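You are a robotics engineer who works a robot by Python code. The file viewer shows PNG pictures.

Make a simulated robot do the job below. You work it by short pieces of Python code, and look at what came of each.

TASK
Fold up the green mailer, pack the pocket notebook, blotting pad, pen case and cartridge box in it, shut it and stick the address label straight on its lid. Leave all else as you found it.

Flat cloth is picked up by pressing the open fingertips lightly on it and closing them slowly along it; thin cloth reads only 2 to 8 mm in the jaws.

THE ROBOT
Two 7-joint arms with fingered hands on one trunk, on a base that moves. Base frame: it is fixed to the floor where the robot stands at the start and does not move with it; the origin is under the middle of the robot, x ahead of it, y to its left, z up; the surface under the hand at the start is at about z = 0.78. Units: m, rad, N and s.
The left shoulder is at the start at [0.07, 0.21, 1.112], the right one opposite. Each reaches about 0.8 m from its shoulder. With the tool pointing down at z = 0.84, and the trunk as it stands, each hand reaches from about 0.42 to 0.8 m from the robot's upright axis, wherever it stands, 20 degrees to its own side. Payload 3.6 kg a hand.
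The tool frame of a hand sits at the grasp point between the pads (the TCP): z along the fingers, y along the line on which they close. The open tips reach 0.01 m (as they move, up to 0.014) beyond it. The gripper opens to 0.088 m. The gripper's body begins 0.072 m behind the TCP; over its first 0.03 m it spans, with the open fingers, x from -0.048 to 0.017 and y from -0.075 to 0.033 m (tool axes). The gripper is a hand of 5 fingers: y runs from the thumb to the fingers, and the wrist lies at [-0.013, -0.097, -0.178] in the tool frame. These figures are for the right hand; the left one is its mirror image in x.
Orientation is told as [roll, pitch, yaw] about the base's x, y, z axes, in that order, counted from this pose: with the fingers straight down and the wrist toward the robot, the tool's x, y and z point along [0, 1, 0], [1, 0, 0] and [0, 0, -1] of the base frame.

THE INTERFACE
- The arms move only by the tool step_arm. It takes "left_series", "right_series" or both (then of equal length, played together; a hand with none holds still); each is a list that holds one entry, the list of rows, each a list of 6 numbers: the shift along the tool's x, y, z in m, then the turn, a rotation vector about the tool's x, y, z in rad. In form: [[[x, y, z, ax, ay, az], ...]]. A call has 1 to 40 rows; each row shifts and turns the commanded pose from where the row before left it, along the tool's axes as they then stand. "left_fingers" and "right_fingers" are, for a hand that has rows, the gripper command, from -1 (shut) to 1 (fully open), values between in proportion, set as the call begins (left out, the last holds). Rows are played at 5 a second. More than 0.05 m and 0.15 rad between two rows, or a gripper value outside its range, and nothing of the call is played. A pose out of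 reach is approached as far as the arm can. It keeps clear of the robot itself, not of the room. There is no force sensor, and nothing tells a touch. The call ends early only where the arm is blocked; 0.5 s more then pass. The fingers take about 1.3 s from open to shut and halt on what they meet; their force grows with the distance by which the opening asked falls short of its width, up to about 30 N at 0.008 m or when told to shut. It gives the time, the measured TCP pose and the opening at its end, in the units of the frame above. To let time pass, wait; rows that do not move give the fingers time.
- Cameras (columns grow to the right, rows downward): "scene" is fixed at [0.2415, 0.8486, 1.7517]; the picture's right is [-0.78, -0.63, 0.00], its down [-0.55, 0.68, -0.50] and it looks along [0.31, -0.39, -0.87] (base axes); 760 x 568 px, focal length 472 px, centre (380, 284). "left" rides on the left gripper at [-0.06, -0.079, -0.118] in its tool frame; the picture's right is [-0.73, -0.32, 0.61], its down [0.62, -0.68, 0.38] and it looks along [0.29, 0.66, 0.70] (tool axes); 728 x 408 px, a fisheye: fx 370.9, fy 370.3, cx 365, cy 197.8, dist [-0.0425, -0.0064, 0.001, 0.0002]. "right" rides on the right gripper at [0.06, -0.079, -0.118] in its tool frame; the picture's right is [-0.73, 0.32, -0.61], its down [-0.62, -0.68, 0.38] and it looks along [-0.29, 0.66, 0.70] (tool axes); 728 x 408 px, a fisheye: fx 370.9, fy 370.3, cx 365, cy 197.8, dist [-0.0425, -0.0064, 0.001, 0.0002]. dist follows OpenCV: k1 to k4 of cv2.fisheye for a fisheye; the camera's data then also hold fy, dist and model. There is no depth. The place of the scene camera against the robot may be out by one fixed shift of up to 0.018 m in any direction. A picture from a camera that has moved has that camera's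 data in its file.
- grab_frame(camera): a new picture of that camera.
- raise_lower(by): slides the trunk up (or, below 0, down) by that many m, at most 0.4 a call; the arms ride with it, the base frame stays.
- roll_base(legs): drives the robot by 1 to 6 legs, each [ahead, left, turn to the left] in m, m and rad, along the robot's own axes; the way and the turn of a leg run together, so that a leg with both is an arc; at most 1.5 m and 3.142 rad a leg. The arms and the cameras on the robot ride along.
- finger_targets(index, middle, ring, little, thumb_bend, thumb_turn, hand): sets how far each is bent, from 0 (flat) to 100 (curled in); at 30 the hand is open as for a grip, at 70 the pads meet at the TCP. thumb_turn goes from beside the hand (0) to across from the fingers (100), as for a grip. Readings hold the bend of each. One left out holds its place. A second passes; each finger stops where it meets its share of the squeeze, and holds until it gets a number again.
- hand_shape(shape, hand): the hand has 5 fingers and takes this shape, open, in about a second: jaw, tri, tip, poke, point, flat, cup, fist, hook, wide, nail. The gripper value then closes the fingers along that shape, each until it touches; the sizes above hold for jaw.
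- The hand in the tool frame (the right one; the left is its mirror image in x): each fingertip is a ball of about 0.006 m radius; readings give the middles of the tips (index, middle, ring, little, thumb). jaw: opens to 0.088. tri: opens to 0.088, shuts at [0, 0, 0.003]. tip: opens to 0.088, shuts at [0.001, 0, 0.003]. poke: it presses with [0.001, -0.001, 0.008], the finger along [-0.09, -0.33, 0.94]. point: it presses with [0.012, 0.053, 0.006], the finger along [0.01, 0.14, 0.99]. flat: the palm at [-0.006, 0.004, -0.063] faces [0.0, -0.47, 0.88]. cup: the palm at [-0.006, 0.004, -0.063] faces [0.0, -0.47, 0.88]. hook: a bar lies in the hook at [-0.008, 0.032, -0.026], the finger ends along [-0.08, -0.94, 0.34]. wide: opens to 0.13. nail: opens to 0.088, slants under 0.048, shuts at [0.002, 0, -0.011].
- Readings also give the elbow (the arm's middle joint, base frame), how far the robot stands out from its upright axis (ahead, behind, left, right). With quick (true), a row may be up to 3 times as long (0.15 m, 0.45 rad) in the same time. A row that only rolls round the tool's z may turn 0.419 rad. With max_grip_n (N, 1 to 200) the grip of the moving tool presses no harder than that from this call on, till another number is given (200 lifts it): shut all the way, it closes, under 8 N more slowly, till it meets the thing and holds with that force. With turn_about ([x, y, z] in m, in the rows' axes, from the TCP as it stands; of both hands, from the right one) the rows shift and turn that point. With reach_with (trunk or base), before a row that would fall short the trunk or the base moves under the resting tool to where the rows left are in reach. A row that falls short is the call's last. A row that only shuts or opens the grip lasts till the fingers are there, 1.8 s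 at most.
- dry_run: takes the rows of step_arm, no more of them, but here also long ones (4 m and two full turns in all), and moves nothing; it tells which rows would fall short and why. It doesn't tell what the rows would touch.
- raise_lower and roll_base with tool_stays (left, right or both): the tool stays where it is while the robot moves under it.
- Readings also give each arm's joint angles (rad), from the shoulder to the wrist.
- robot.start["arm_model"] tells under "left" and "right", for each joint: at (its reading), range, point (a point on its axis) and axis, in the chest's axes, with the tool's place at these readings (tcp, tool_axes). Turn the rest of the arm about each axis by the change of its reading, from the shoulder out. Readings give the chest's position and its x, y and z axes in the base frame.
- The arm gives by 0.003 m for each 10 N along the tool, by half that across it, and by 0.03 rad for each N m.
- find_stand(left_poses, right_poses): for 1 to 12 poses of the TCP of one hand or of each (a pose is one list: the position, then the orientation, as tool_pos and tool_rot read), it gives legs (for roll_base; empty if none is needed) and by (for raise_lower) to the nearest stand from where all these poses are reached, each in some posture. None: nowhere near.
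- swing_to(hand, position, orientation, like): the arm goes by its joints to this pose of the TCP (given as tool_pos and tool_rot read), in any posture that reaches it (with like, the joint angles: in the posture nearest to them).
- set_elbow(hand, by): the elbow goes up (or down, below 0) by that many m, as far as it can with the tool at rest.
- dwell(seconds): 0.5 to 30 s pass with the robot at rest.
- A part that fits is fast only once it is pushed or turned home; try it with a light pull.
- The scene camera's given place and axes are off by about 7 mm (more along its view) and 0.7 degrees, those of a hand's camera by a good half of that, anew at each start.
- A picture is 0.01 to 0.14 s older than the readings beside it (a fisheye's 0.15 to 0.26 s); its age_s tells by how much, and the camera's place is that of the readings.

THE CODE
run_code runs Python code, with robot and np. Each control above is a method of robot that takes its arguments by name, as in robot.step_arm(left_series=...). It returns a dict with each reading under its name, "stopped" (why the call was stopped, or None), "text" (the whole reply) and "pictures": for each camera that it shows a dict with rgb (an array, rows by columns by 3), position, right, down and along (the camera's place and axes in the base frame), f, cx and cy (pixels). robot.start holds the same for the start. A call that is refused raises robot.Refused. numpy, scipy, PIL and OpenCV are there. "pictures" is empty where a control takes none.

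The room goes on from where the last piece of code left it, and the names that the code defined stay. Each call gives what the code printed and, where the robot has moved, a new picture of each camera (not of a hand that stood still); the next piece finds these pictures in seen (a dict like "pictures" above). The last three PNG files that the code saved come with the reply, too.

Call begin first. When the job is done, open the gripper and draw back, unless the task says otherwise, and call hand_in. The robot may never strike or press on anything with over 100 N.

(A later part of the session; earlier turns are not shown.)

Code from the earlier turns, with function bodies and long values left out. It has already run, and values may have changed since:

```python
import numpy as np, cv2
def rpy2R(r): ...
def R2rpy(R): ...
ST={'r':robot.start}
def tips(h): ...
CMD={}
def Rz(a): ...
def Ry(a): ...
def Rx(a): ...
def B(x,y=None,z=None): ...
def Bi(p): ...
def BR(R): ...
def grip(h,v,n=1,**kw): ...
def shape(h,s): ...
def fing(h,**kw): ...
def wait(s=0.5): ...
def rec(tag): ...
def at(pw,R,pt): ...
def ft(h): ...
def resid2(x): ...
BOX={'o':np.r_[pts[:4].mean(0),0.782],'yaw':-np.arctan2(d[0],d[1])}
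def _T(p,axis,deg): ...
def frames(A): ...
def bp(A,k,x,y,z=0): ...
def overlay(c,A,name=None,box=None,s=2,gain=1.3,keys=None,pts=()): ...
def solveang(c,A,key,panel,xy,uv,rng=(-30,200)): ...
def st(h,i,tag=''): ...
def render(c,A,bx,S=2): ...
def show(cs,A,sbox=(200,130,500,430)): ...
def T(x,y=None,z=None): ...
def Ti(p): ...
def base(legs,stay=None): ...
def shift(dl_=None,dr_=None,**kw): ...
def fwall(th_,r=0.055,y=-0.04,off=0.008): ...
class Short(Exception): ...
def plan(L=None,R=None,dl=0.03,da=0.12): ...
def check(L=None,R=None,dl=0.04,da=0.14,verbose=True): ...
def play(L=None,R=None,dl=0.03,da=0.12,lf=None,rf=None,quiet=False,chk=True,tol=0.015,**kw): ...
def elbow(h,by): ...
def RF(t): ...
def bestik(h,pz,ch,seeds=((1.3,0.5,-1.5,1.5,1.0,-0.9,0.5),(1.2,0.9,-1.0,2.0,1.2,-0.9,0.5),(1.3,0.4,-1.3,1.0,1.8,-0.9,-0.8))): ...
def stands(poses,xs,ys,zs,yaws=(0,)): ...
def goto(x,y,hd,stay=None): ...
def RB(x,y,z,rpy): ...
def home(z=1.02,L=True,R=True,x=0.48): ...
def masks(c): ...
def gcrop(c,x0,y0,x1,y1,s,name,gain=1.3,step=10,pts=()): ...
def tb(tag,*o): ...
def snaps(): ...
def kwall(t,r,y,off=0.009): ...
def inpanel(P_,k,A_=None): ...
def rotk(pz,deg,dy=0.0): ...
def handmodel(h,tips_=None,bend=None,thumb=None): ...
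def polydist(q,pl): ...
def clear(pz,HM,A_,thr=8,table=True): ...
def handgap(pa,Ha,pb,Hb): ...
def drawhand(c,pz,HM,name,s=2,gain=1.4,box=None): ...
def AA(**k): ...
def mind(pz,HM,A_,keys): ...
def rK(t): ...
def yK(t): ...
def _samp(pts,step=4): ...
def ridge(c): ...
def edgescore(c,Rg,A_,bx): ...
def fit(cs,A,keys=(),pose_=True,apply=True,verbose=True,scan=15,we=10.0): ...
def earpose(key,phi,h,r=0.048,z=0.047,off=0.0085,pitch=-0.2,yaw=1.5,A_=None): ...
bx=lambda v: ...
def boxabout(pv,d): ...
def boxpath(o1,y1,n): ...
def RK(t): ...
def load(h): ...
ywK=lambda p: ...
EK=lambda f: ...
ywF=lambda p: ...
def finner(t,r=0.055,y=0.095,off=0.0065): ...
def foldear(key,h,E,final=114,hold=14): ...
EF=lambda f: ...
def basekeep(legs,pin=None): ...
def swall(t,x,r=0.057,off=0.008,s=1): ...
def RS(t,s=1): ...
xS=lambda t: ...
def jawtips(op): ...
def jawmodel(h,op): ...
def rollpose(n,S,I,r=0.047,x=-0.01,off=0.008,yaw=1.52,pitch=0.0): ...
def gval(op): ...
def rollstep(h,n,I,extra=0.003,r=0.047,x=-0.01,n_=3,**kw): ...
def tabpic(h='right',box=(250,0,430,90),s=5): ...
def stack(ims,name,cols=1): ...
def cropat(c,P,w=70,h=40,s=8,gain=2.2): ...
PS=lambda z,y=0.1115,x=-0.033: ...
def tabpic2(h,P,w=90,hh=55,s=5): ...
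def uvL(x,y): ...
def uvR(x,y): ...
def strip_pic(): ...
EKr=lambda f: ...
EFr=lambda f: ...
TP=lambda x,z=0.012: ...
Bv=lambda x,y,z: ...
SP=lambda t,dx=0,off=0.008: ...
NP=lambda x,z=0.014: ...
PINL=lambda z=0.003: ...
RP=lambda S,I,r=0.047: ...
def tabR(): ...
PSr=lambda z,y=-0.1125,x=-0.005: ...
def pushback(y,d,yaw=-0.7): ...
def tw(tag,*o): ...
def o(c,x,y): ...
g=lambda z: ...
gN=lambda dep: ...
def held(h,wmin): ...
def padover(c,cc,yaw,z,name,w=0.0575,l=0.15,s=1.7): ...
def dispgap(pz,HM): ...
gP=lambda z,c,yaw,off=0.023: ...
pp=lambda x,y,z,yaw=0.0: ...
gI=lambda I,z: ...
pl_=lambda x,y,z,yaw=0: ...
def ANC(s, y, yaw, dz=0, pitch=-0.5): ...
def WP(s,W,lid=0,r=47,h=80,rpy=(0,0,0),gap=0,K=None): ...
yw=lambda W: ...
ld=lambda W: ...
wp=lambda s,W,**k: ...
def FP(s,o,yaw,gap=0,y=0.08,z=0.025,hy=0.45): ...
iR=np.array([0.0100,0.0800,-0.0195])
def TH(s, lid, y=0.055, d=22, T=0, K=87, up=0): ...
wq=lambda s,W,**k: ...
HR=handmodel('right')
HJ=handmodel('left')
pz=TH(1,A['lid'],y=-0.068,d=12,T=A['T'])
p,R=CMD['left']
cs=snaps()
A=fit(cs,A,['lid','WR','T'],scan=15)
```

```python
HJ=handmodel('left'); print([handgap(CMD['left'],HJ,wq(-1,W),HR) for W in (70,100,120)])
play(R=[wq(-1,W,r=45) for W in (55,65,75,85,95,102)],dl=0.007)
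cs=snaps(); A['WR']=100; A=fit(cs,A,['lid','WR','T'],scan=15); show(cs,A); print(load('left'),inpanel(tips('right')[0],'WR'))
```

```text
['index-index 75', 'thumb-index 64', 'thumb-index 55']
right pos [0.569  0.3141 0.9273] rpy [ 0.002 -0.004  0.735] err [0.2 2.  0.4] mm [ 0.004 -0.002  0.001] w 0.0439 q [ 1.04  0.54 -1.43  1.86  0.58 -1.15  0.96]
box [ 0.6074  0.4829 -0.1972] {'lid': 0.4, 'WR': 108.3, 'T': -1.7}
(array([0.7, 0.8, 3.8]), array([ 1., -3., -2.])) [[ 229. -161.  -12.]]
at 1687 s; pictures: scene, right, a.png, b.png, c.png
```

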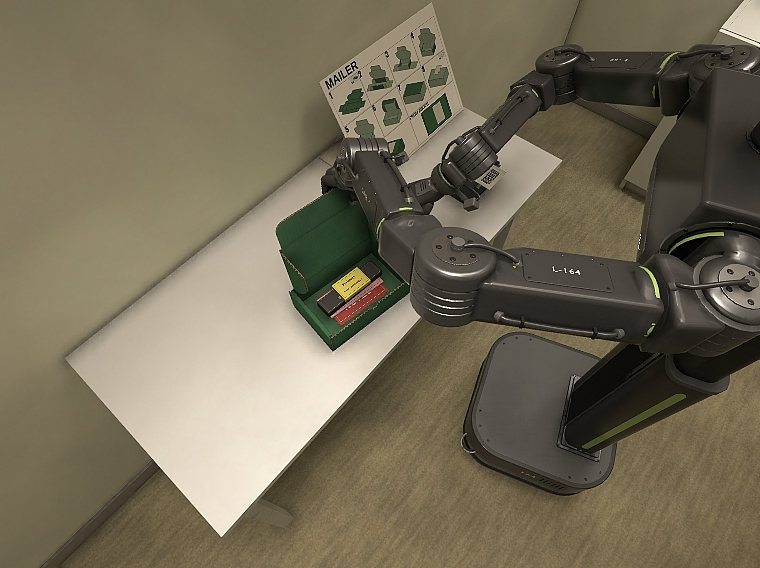

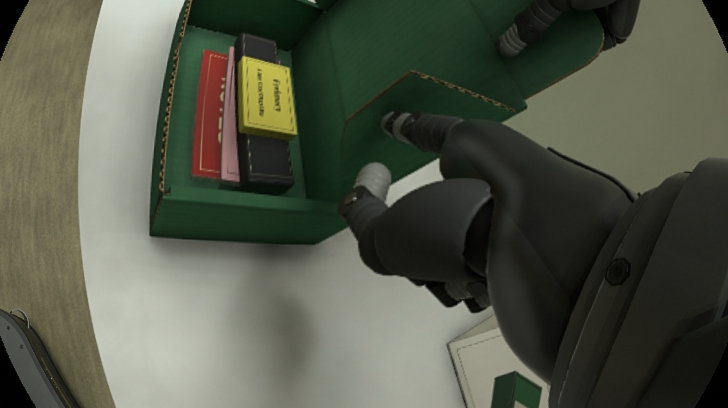

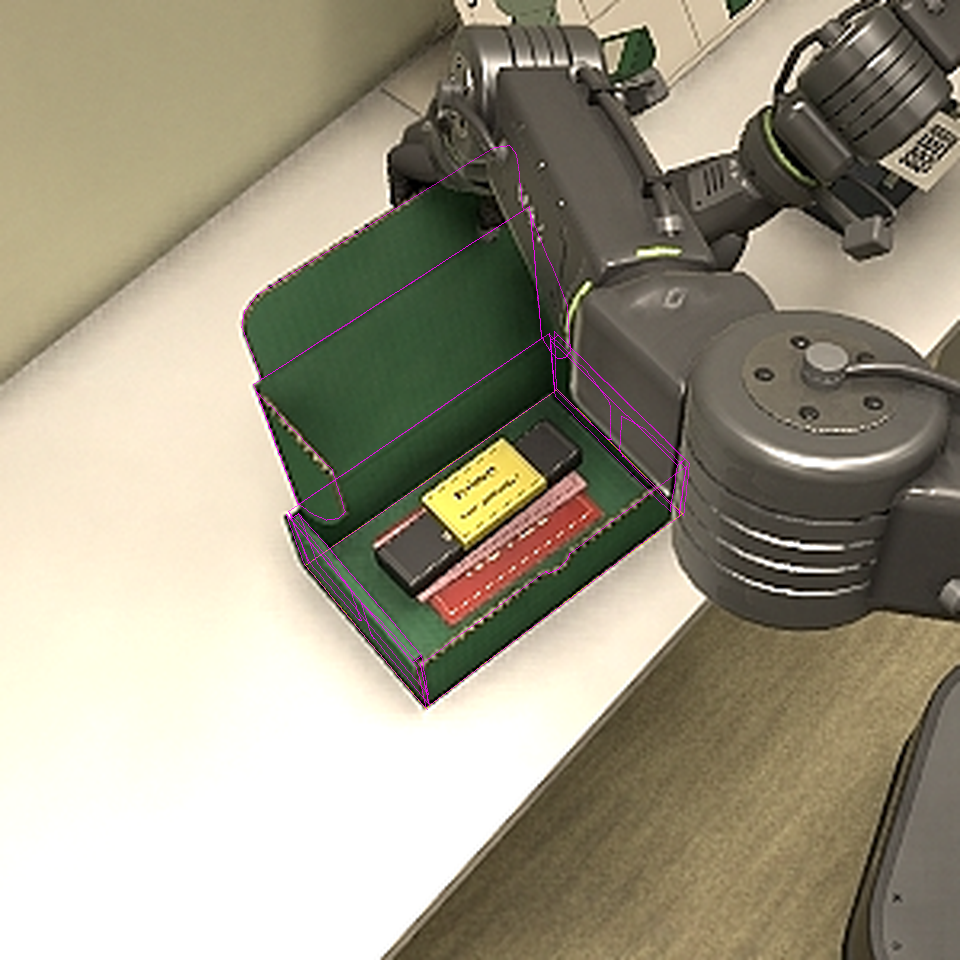

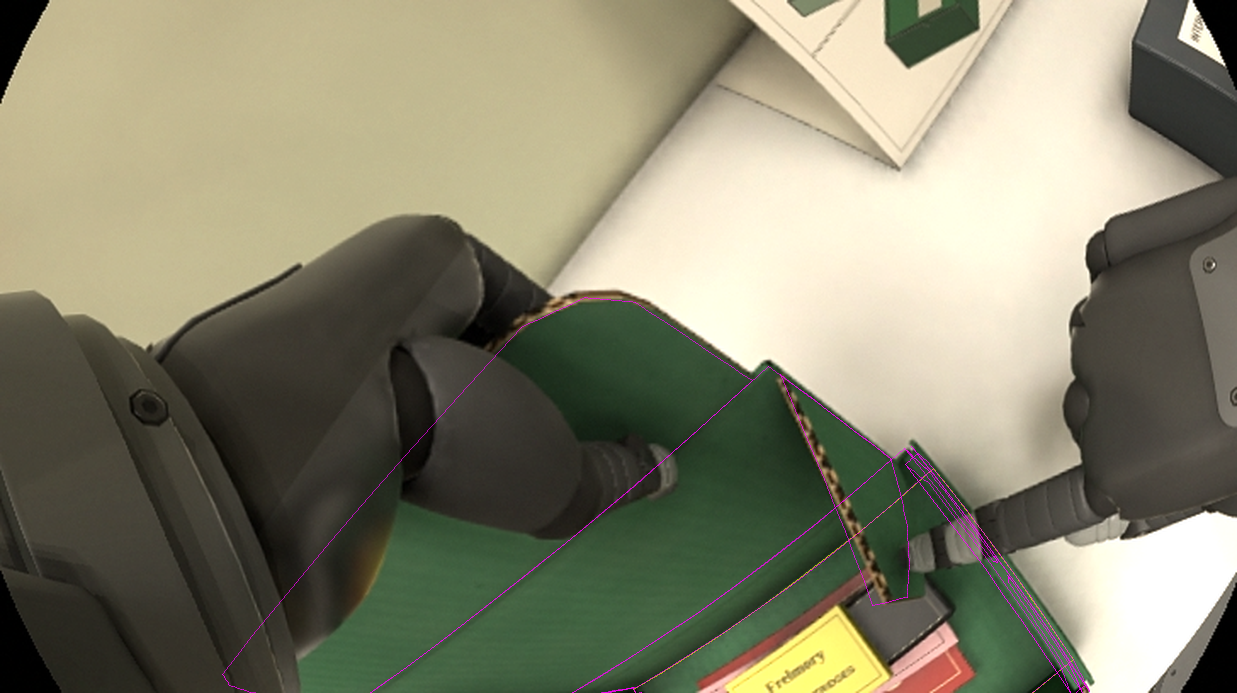

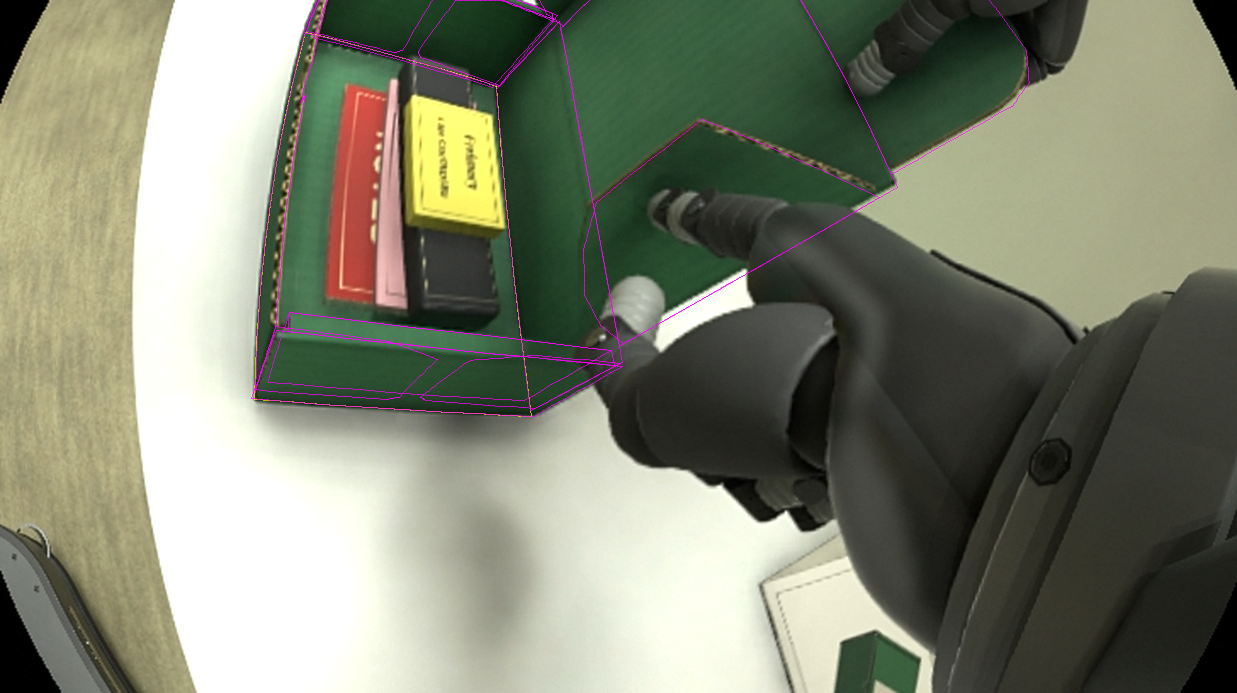

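```python
play(R=[wq(-1,W,r=42) for W in (108,116)],dl=0.006)
cs=snaps(); A1=fit(cs,AA(WR=120),['WR'],scan=12,pose_=False); print(inpanel(tips('right')[0],'WR',A1))
wait(7)
play(R=[wq(-1,W,r=45) for W in (100,85,70)]+[wq(-1,65,gap=15)],dl=0.012)
wait(1); cs=snaps(); A['WR']=92; A=fit(cs,A,['lid','WL','WR','T'],scan=15); show(cs,A)
```

```text
right pos [0.567  0.3289 0.9271] rpy [ 0.007 -0.006  0.621] err [-0.3  1.5  0.5] mm [ 0.009 -0.001  0.004] w 0.0373 q [ 1.03  0.47 -1.41  1.83  0.52 -1.25  1.08]
box [ 0.6074  0.4829 -0.1972] {'WR': 120.4}
[[ 238. -145.   -9.]]
right pos [0.591  0.2554 0.9267] rpy [ 0.001 -0.006  1.023] err [-0.4 -0.4  0.5] mm [ 0.006 -0.002 -0.002] w 0.0404 q [ 1.11  0.76 -1.47  1.86  0.89 -0.87  0.5 ]
box [ 0.6074  0.4829 -0.1972] {'lid': 0.4, 'WL': 96.7, 'WR': 96.1, 'T': -1.7}
at 1700 s; pictures: scene, right, a.png, b.png, c.png
```

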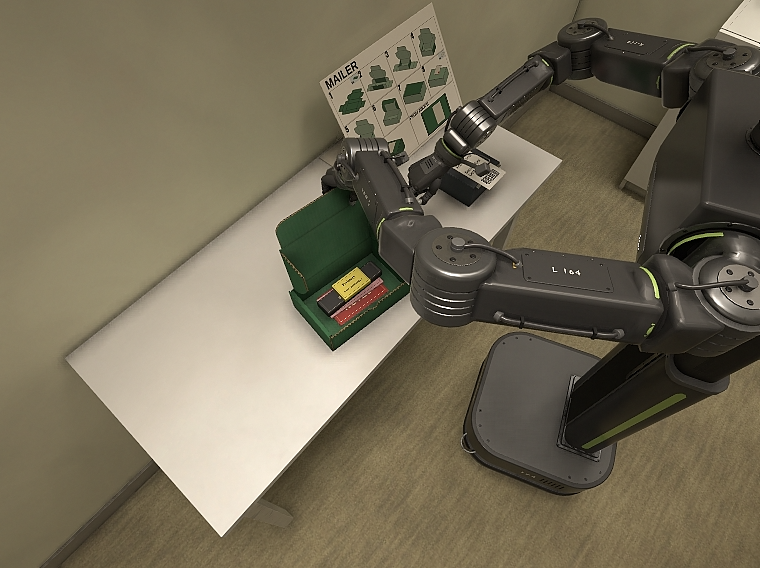

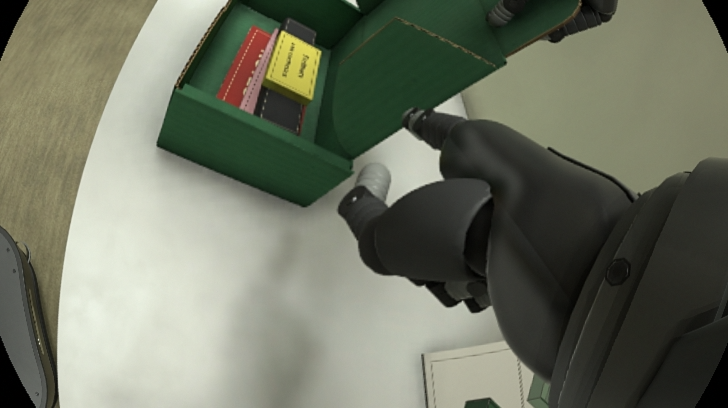

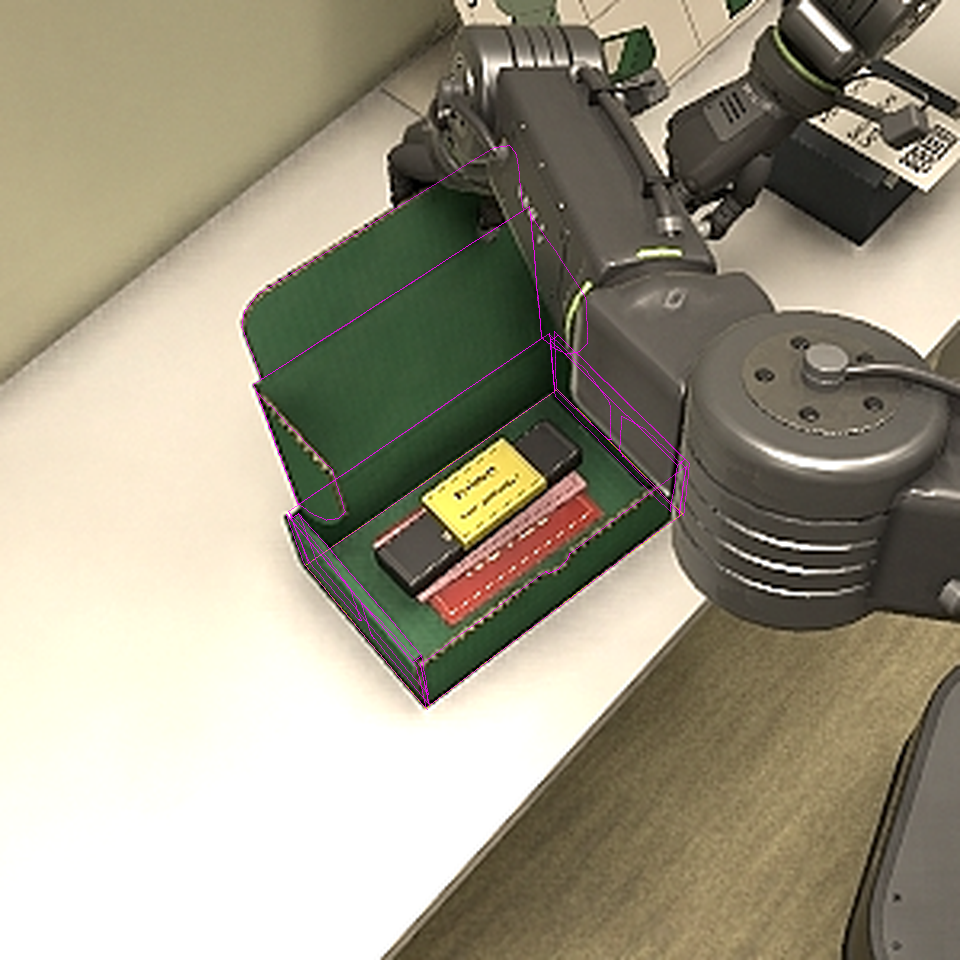

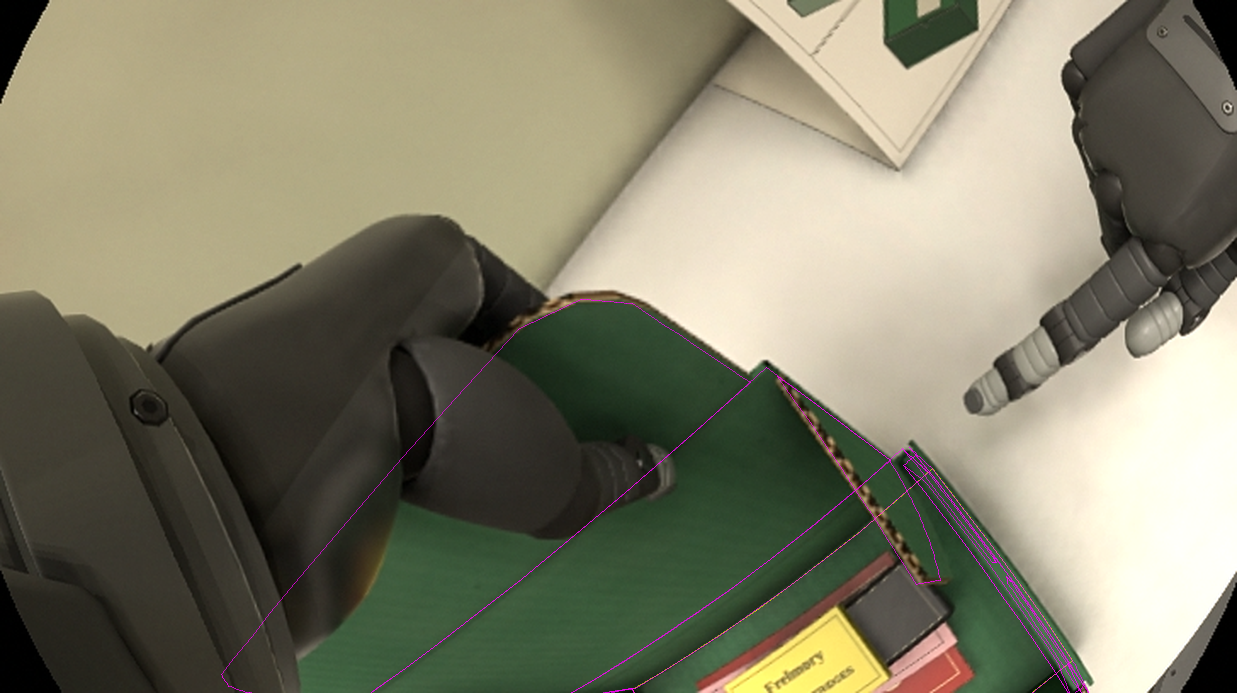

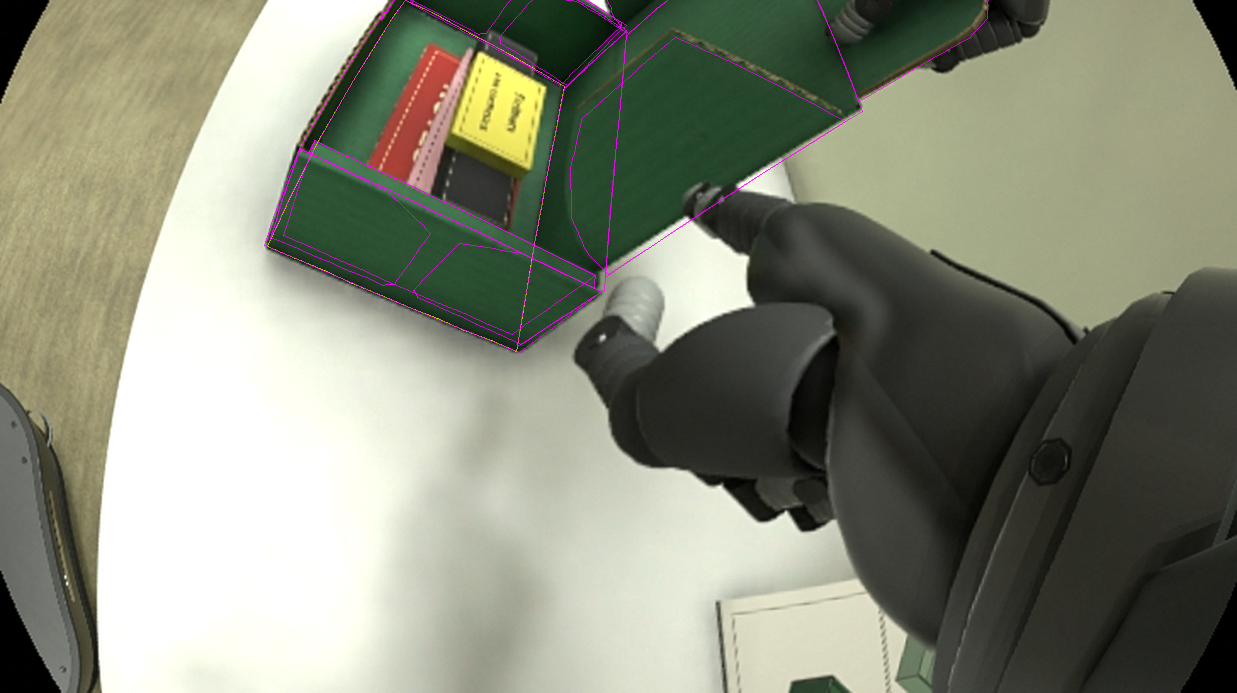

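```python
play(R=[at(B(0.03,-0.24,0.19),BR(rpy2R([0,0,1.3])),iR)],dl=0.03)
p,R=CMD['left']; play(L=[(p-R[:,2]*0.004,R)],dl=0.003,quiet=True)
grip('left',gval(0.035),3,max_grip_n=200)
def TH2(lid,T,y=-0.012,d=17,dz=0,tw=-0.085,lag=0):
    A_=AA(lid=lid,T=T,K=87); P=B(bp(A_,'T',283.5+d,y*1000,0))+np.array([0,0,dz]); tilt=np.radians(87+lid+T-90+lag)
    return (P,BR(rpy2R([0,-tilt,0])@Rz(-tw)))
print(np.round(R2rpy(TH2(1,-2)[1]),3),np.round(R2rpy(CMD['left'][1]),3))
play(L=[TH2(2,-2,y=-0.066),TH2(2,-2)],dl=0.012)
HJ=jawmodel('left',0.002)
path=[(2,-2),(-2,15),(-6,35),(-10,55),(-13,72),(-15,88),(-15,98)]
for l,t in path: print(l,t,np.round(R2rpy(TH2(l,t)[1]),2),clear(TH2(l,t),HJ,AA(lid=l,T=t),thr=25))
check(L=[TH2(l,t) for l,t in path])
cs=snaps(); A=fit(cs,A,['lid','WL','WR','T'],scan=6); show(cs,A)
```

```text
right pos [0.5626 0.1661 0.9537] rpy [ 0.    -0.002  1.101] err [-0.   0.3  1.2] mm [ 0.002 -0.001 -0.002] w 0.0404 q [ 1.11  1.08 -1.45  2.1   1.05 -0.8   0.31]
[-0.006  0.07  -0.282] [-0.     0.105 -0.278]
left pos [0.682  0.4557 1.0112] rpy [-0.005  0.054 -0.279] err [ 0.1 -0.1  0.1] mm [-0.     0.002  0.003] w 0.0341 q [ 1.6   0.46 -1.83  1.23  1.52 -0.76  0.27]
2 -2 [-0.    0.05 -0.28] ['lid:index 8', 'T:index -1']
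-2 15 [ 0.01 -0.17 -0.28] ['lid:index 8', 'T:index -1']
-6 35 [ 0.04 -0.45 -0.29] ['lid:index 9', 'T:index -1']
-10 55 [ 0.08 -0.73 -0.31] ['lid:index 9', 'T:index -1']
-13 72 [ 0.13 -0.97 -0.35] ['lid:index 9', 'T:index -1']
-15 88 [ 0.23 -1.21 -0.44] ['lid:thumb 9', 'T:index -1']
-15 98 [ 0.45 -1.38 -0.65] ['lid:thumb 7', 'T:index -1']
check 13 ok
box [ 0.6006  0.4814 -0.1765] {'lid': 0.7, 'WL': 93.7, 'WR': 95.8, 'T': 0.6}
at 1706 s; pictures: scene, right, left, a.png, b.png, c.png
```

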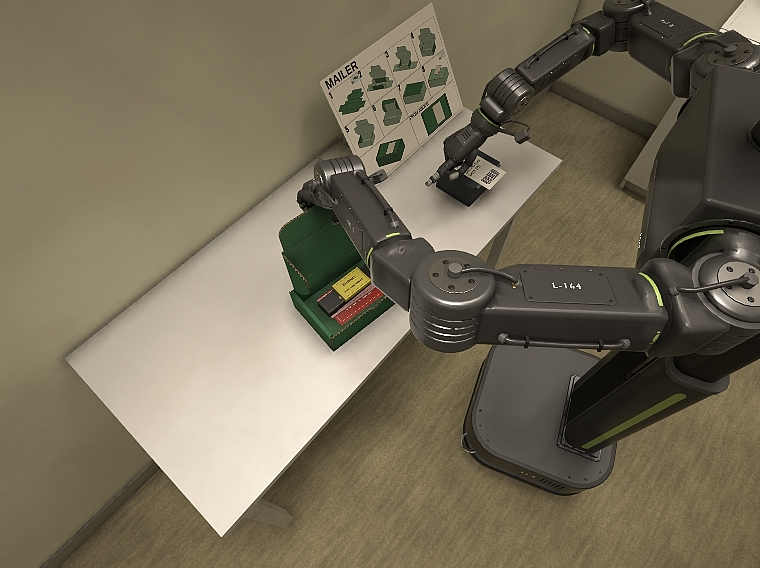

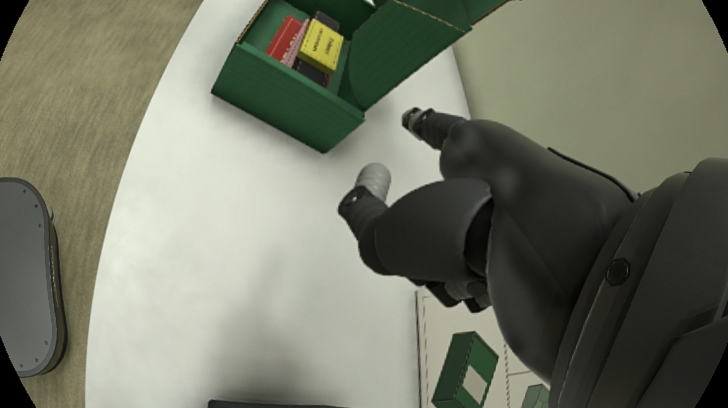

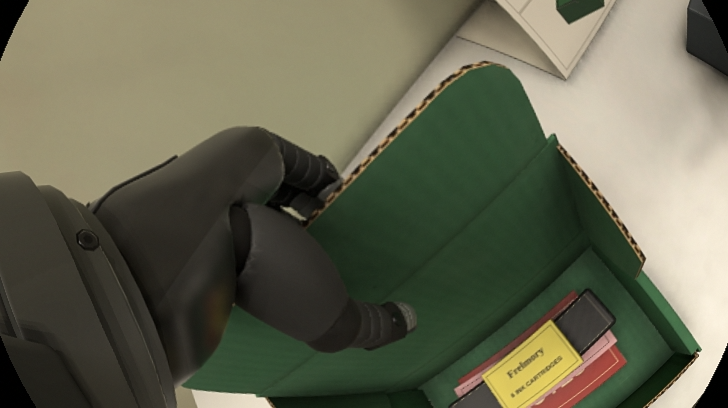

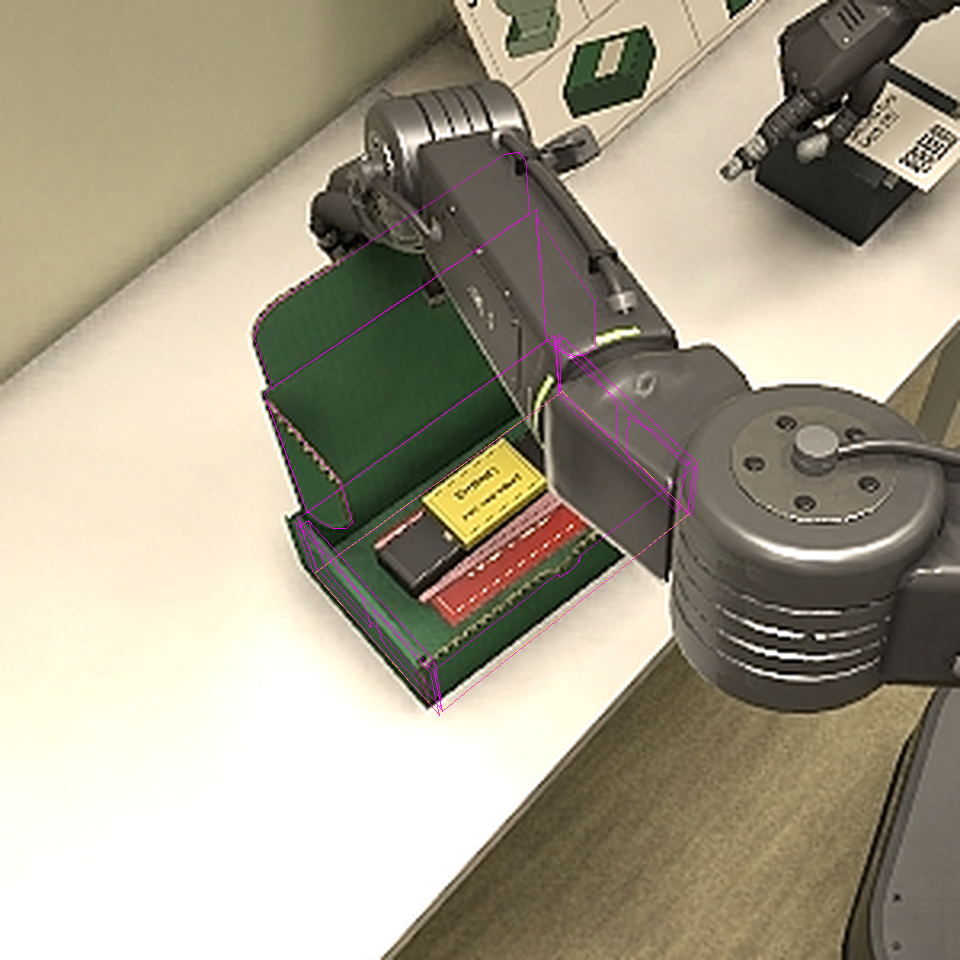

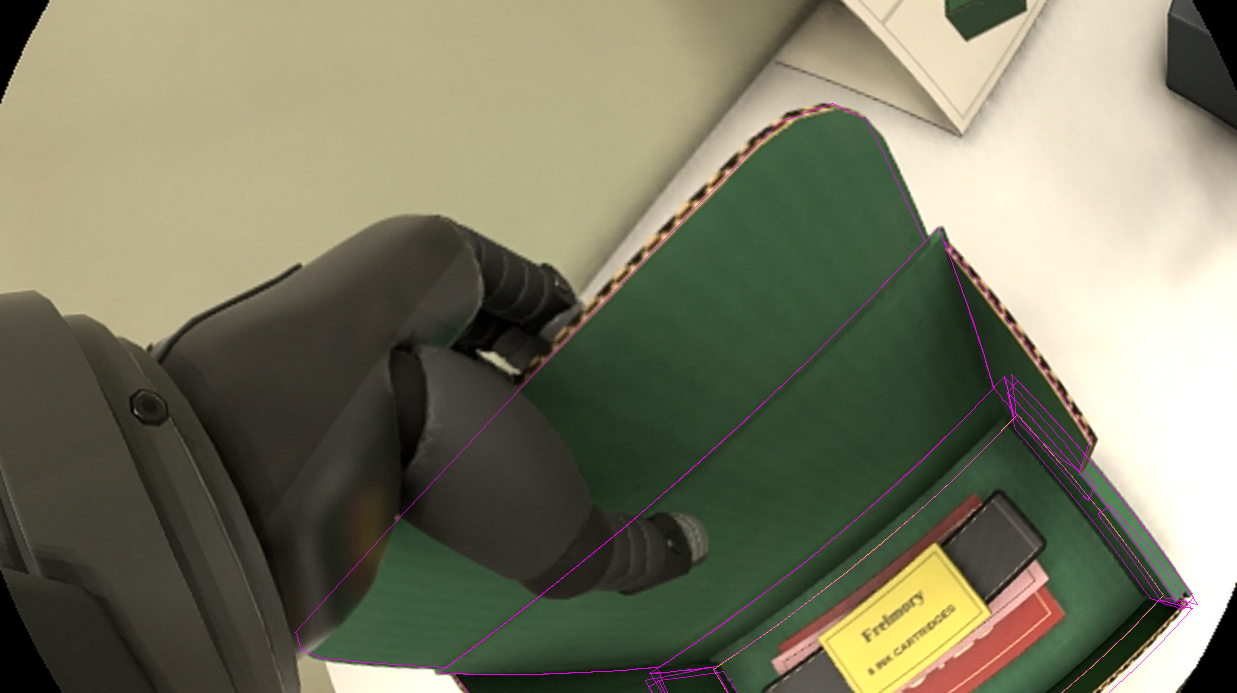

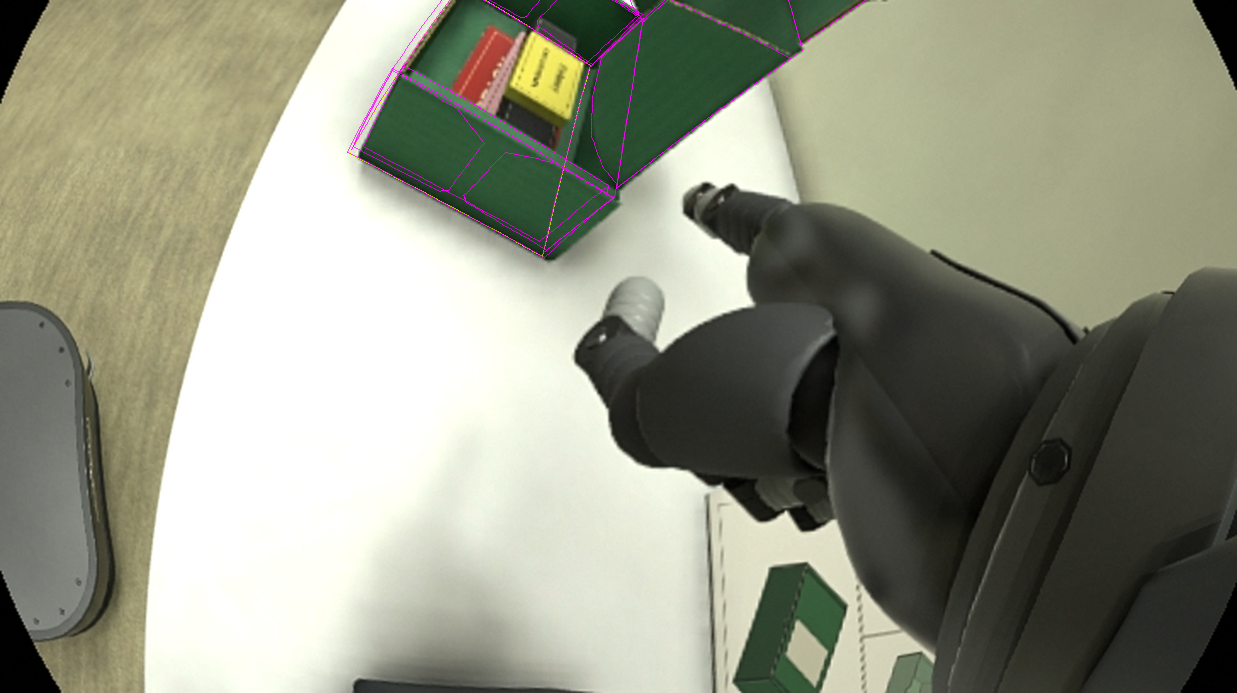

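```python
BOX['o']=np.array([0.6072,0.4828,0.782]); BOX['yaw']=-0.19
A['lid']=3.5; A=fit(cs,A,['lid','T'],scan=4,pose_=False)
play(L=[TH2(3,-2)],dl=0.01,quiet=True)
grip('left',gval(0.015),2); grip('left',-1,3,max_grip_n=22)
play(L=[TH2(3,-2,dz=-0.003)],dl=0.003,quiet=True); print(load('left'))
play(L=[TH2(l,t,dz=-0.003) for l,t in [(-1,15),(-6,35),(-10,55)]],dl=0.008,da=0.07); print(load('left'))
cs=snaps(); A.update(lid=-10,T=45); A=fit(cs,A,['lid','T'],scan=15); show(cs,A)
```

```text
box [ 0.6072  0.4828 -0.19  ] {'lid': 2.5, 'T': 0.2}
(array([0.9, 0.3, 2.5]), array([-1.,  1., -2.]))
left pos [0.6982 0.4533 1.0059] rpy [ 0.091 -0.725 -0.323] err [-0.2  0.3  5.8] mm [ 0.012  0.001 -0.009] w 0.0 q [ 0.94  0.65 -1.21  1.51 -0.01 -0.28  1.06]
(array([-0.2,  0.3,  5.8]), array([12.,  1., -9.]))
box [ 0.609   0.4813 -0.175 ] {'lid': -6.3, 'T': 36.0}
at 1714 s; pictures: scene, left, a.png, b.png, c.png
```

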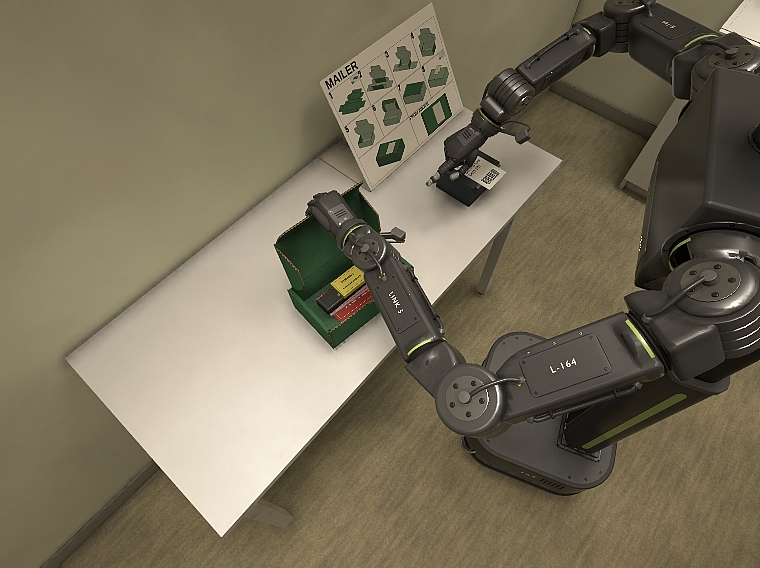

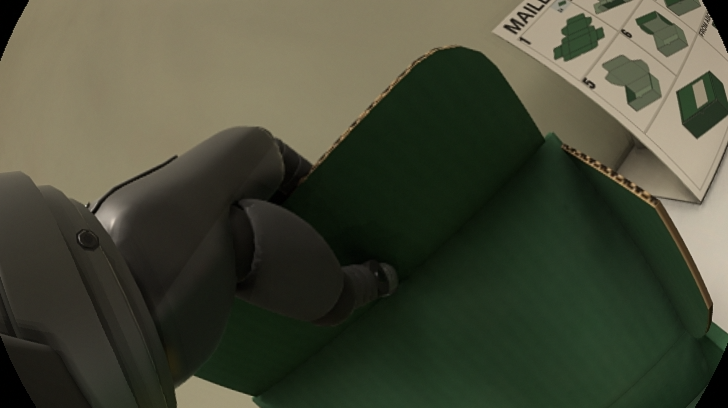

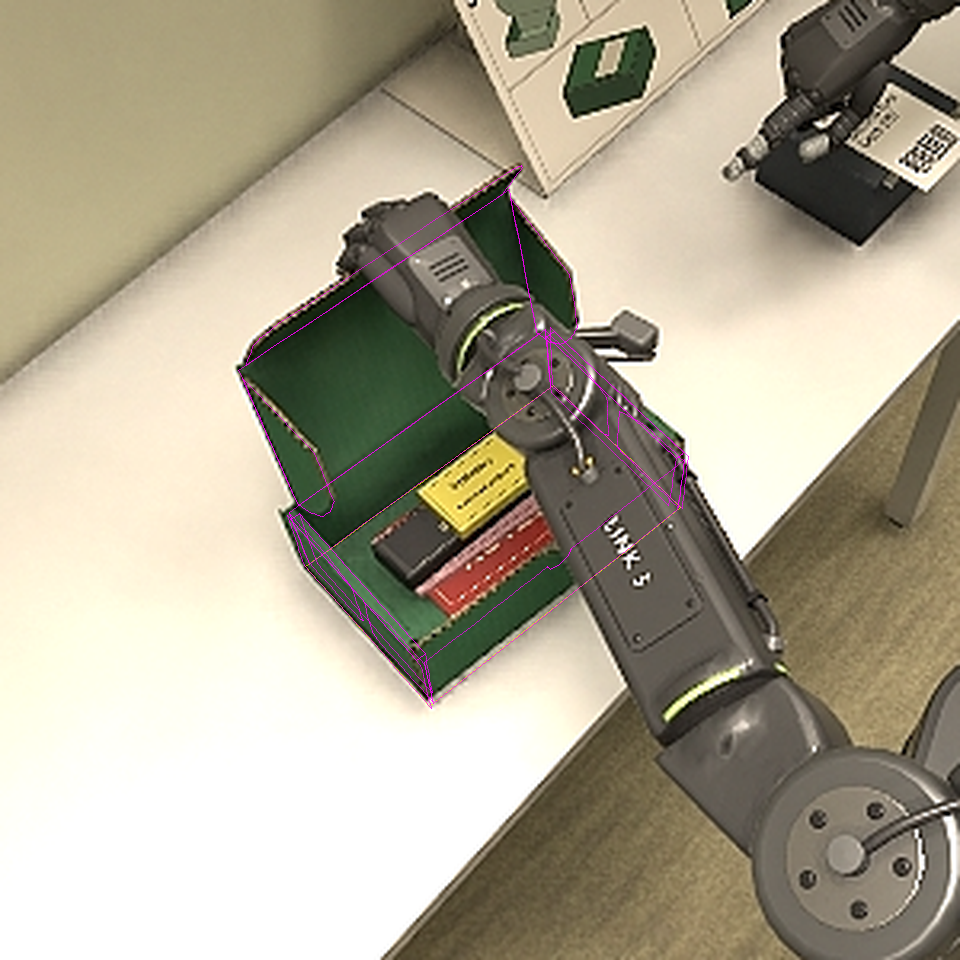

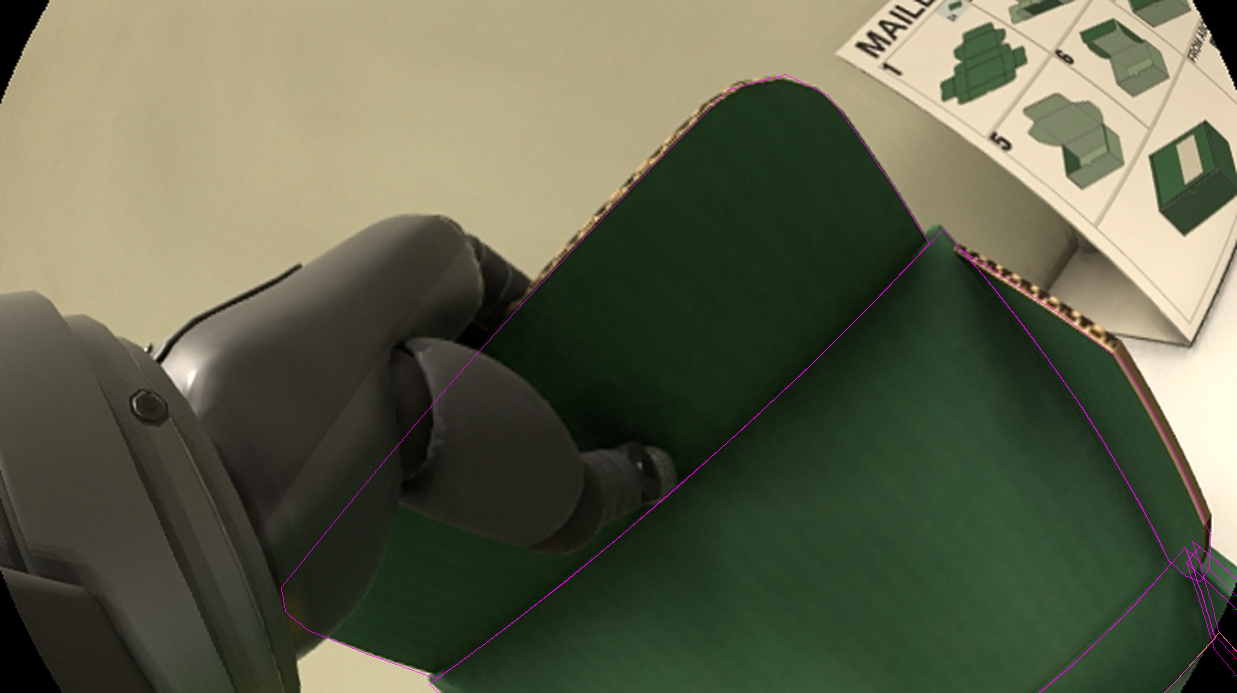

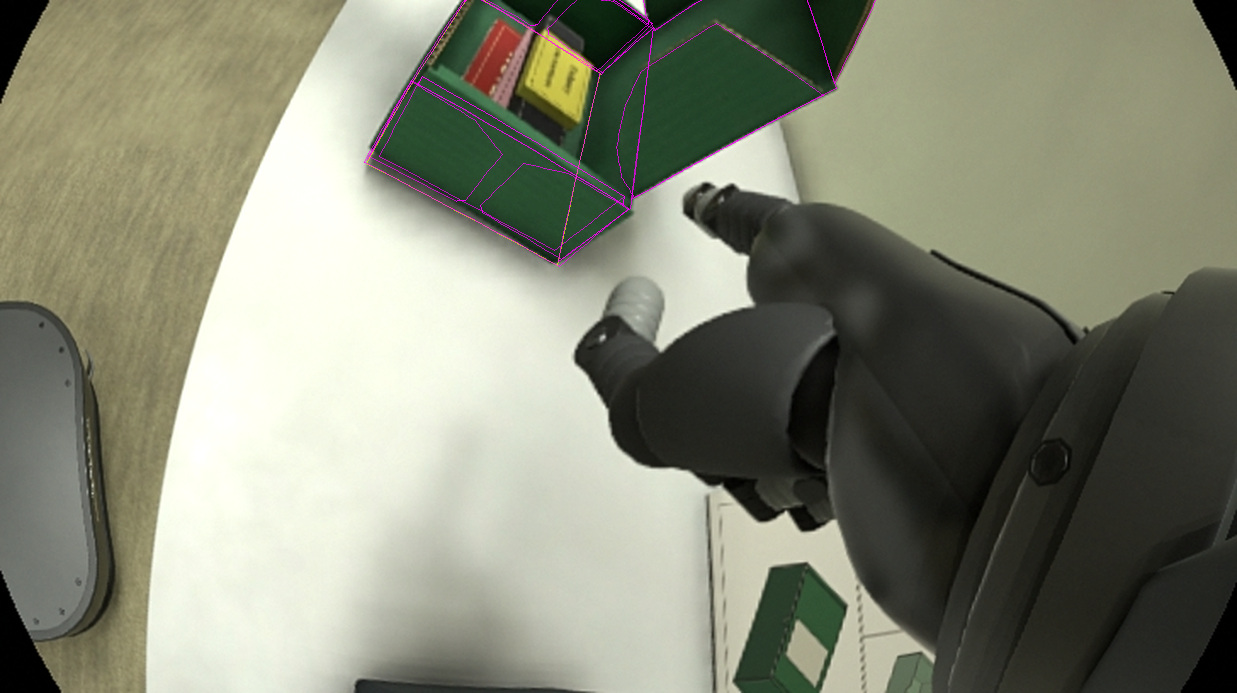

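```python
BOX['o']=np.array([0.6072,0.4828,0.782]); BOX['yaw']=-0.185
play(L=[TH2(1,40,dz=-0.001,lag=8)],dl=0.005,da=0.05); print(load('left'))
path=[(0,52,10),(-1,65,9),(-2,78,7),(-3,88,4)]
for l,t,g_ in path: print(l,t,clear(TH2(l,t,lag=g_),HJ,AA(lid=l,T=t),thr=30))
play(L=[TH2(l,t,dz=-0.0015,lag=g_) for l,t,g_ in path],dl=0.008,da=0.08); print(load('left'),ST['r']['left_elbow'])
cs=snaps(); A.update(lid=-3,T=80); A=fit(cs,A,['lid','T'],scan=15); show(cs,A)
```

```text
left pos [0.6742 0.4585 1.0065] rpy [ 0.095 -0.792 -0.317] err [0.9 0.3 0.1] mm [ 0.007  0.005 -0.005] w 0.0 q [ 0.79  0.7  -1.08  1.62 -0.2  -0.27  1.15]
(array([0.9, 0.3, 0.1]), array([ 7.,  5., -5.]))
0 52 ['lid:thumb 9', 'T:little -1']
-1 65 ['lid:thumb 9', 'T:little -1']
-2 78 ['lid:thumb 9', 'T:index -1']
-3 88 ['F:wrist 26', 'lid:thumb 8', 'T:index -1']
left pos [0.6762 0.4574 0.9983] rpy [ 0.948 -1.446 -1.133] err [-0.4 -0.2  4.1] mm [ 0.017 -0.     0.003] w 0.0 q [ 0.37  0.01 -0.08  1.08 -0.51  0.83  0.55]
(array([-0.4, -0.2,  4.1]), array([17., -0.,  3.])) [0.2203, 0.4448, 0.9816]
box [ 0.6255  0.4697 -0.0277] {'lid': 6.7, 'T': 70.3}
at 1719 s; pictures: scene, left, a.png, b.png, c.png
```

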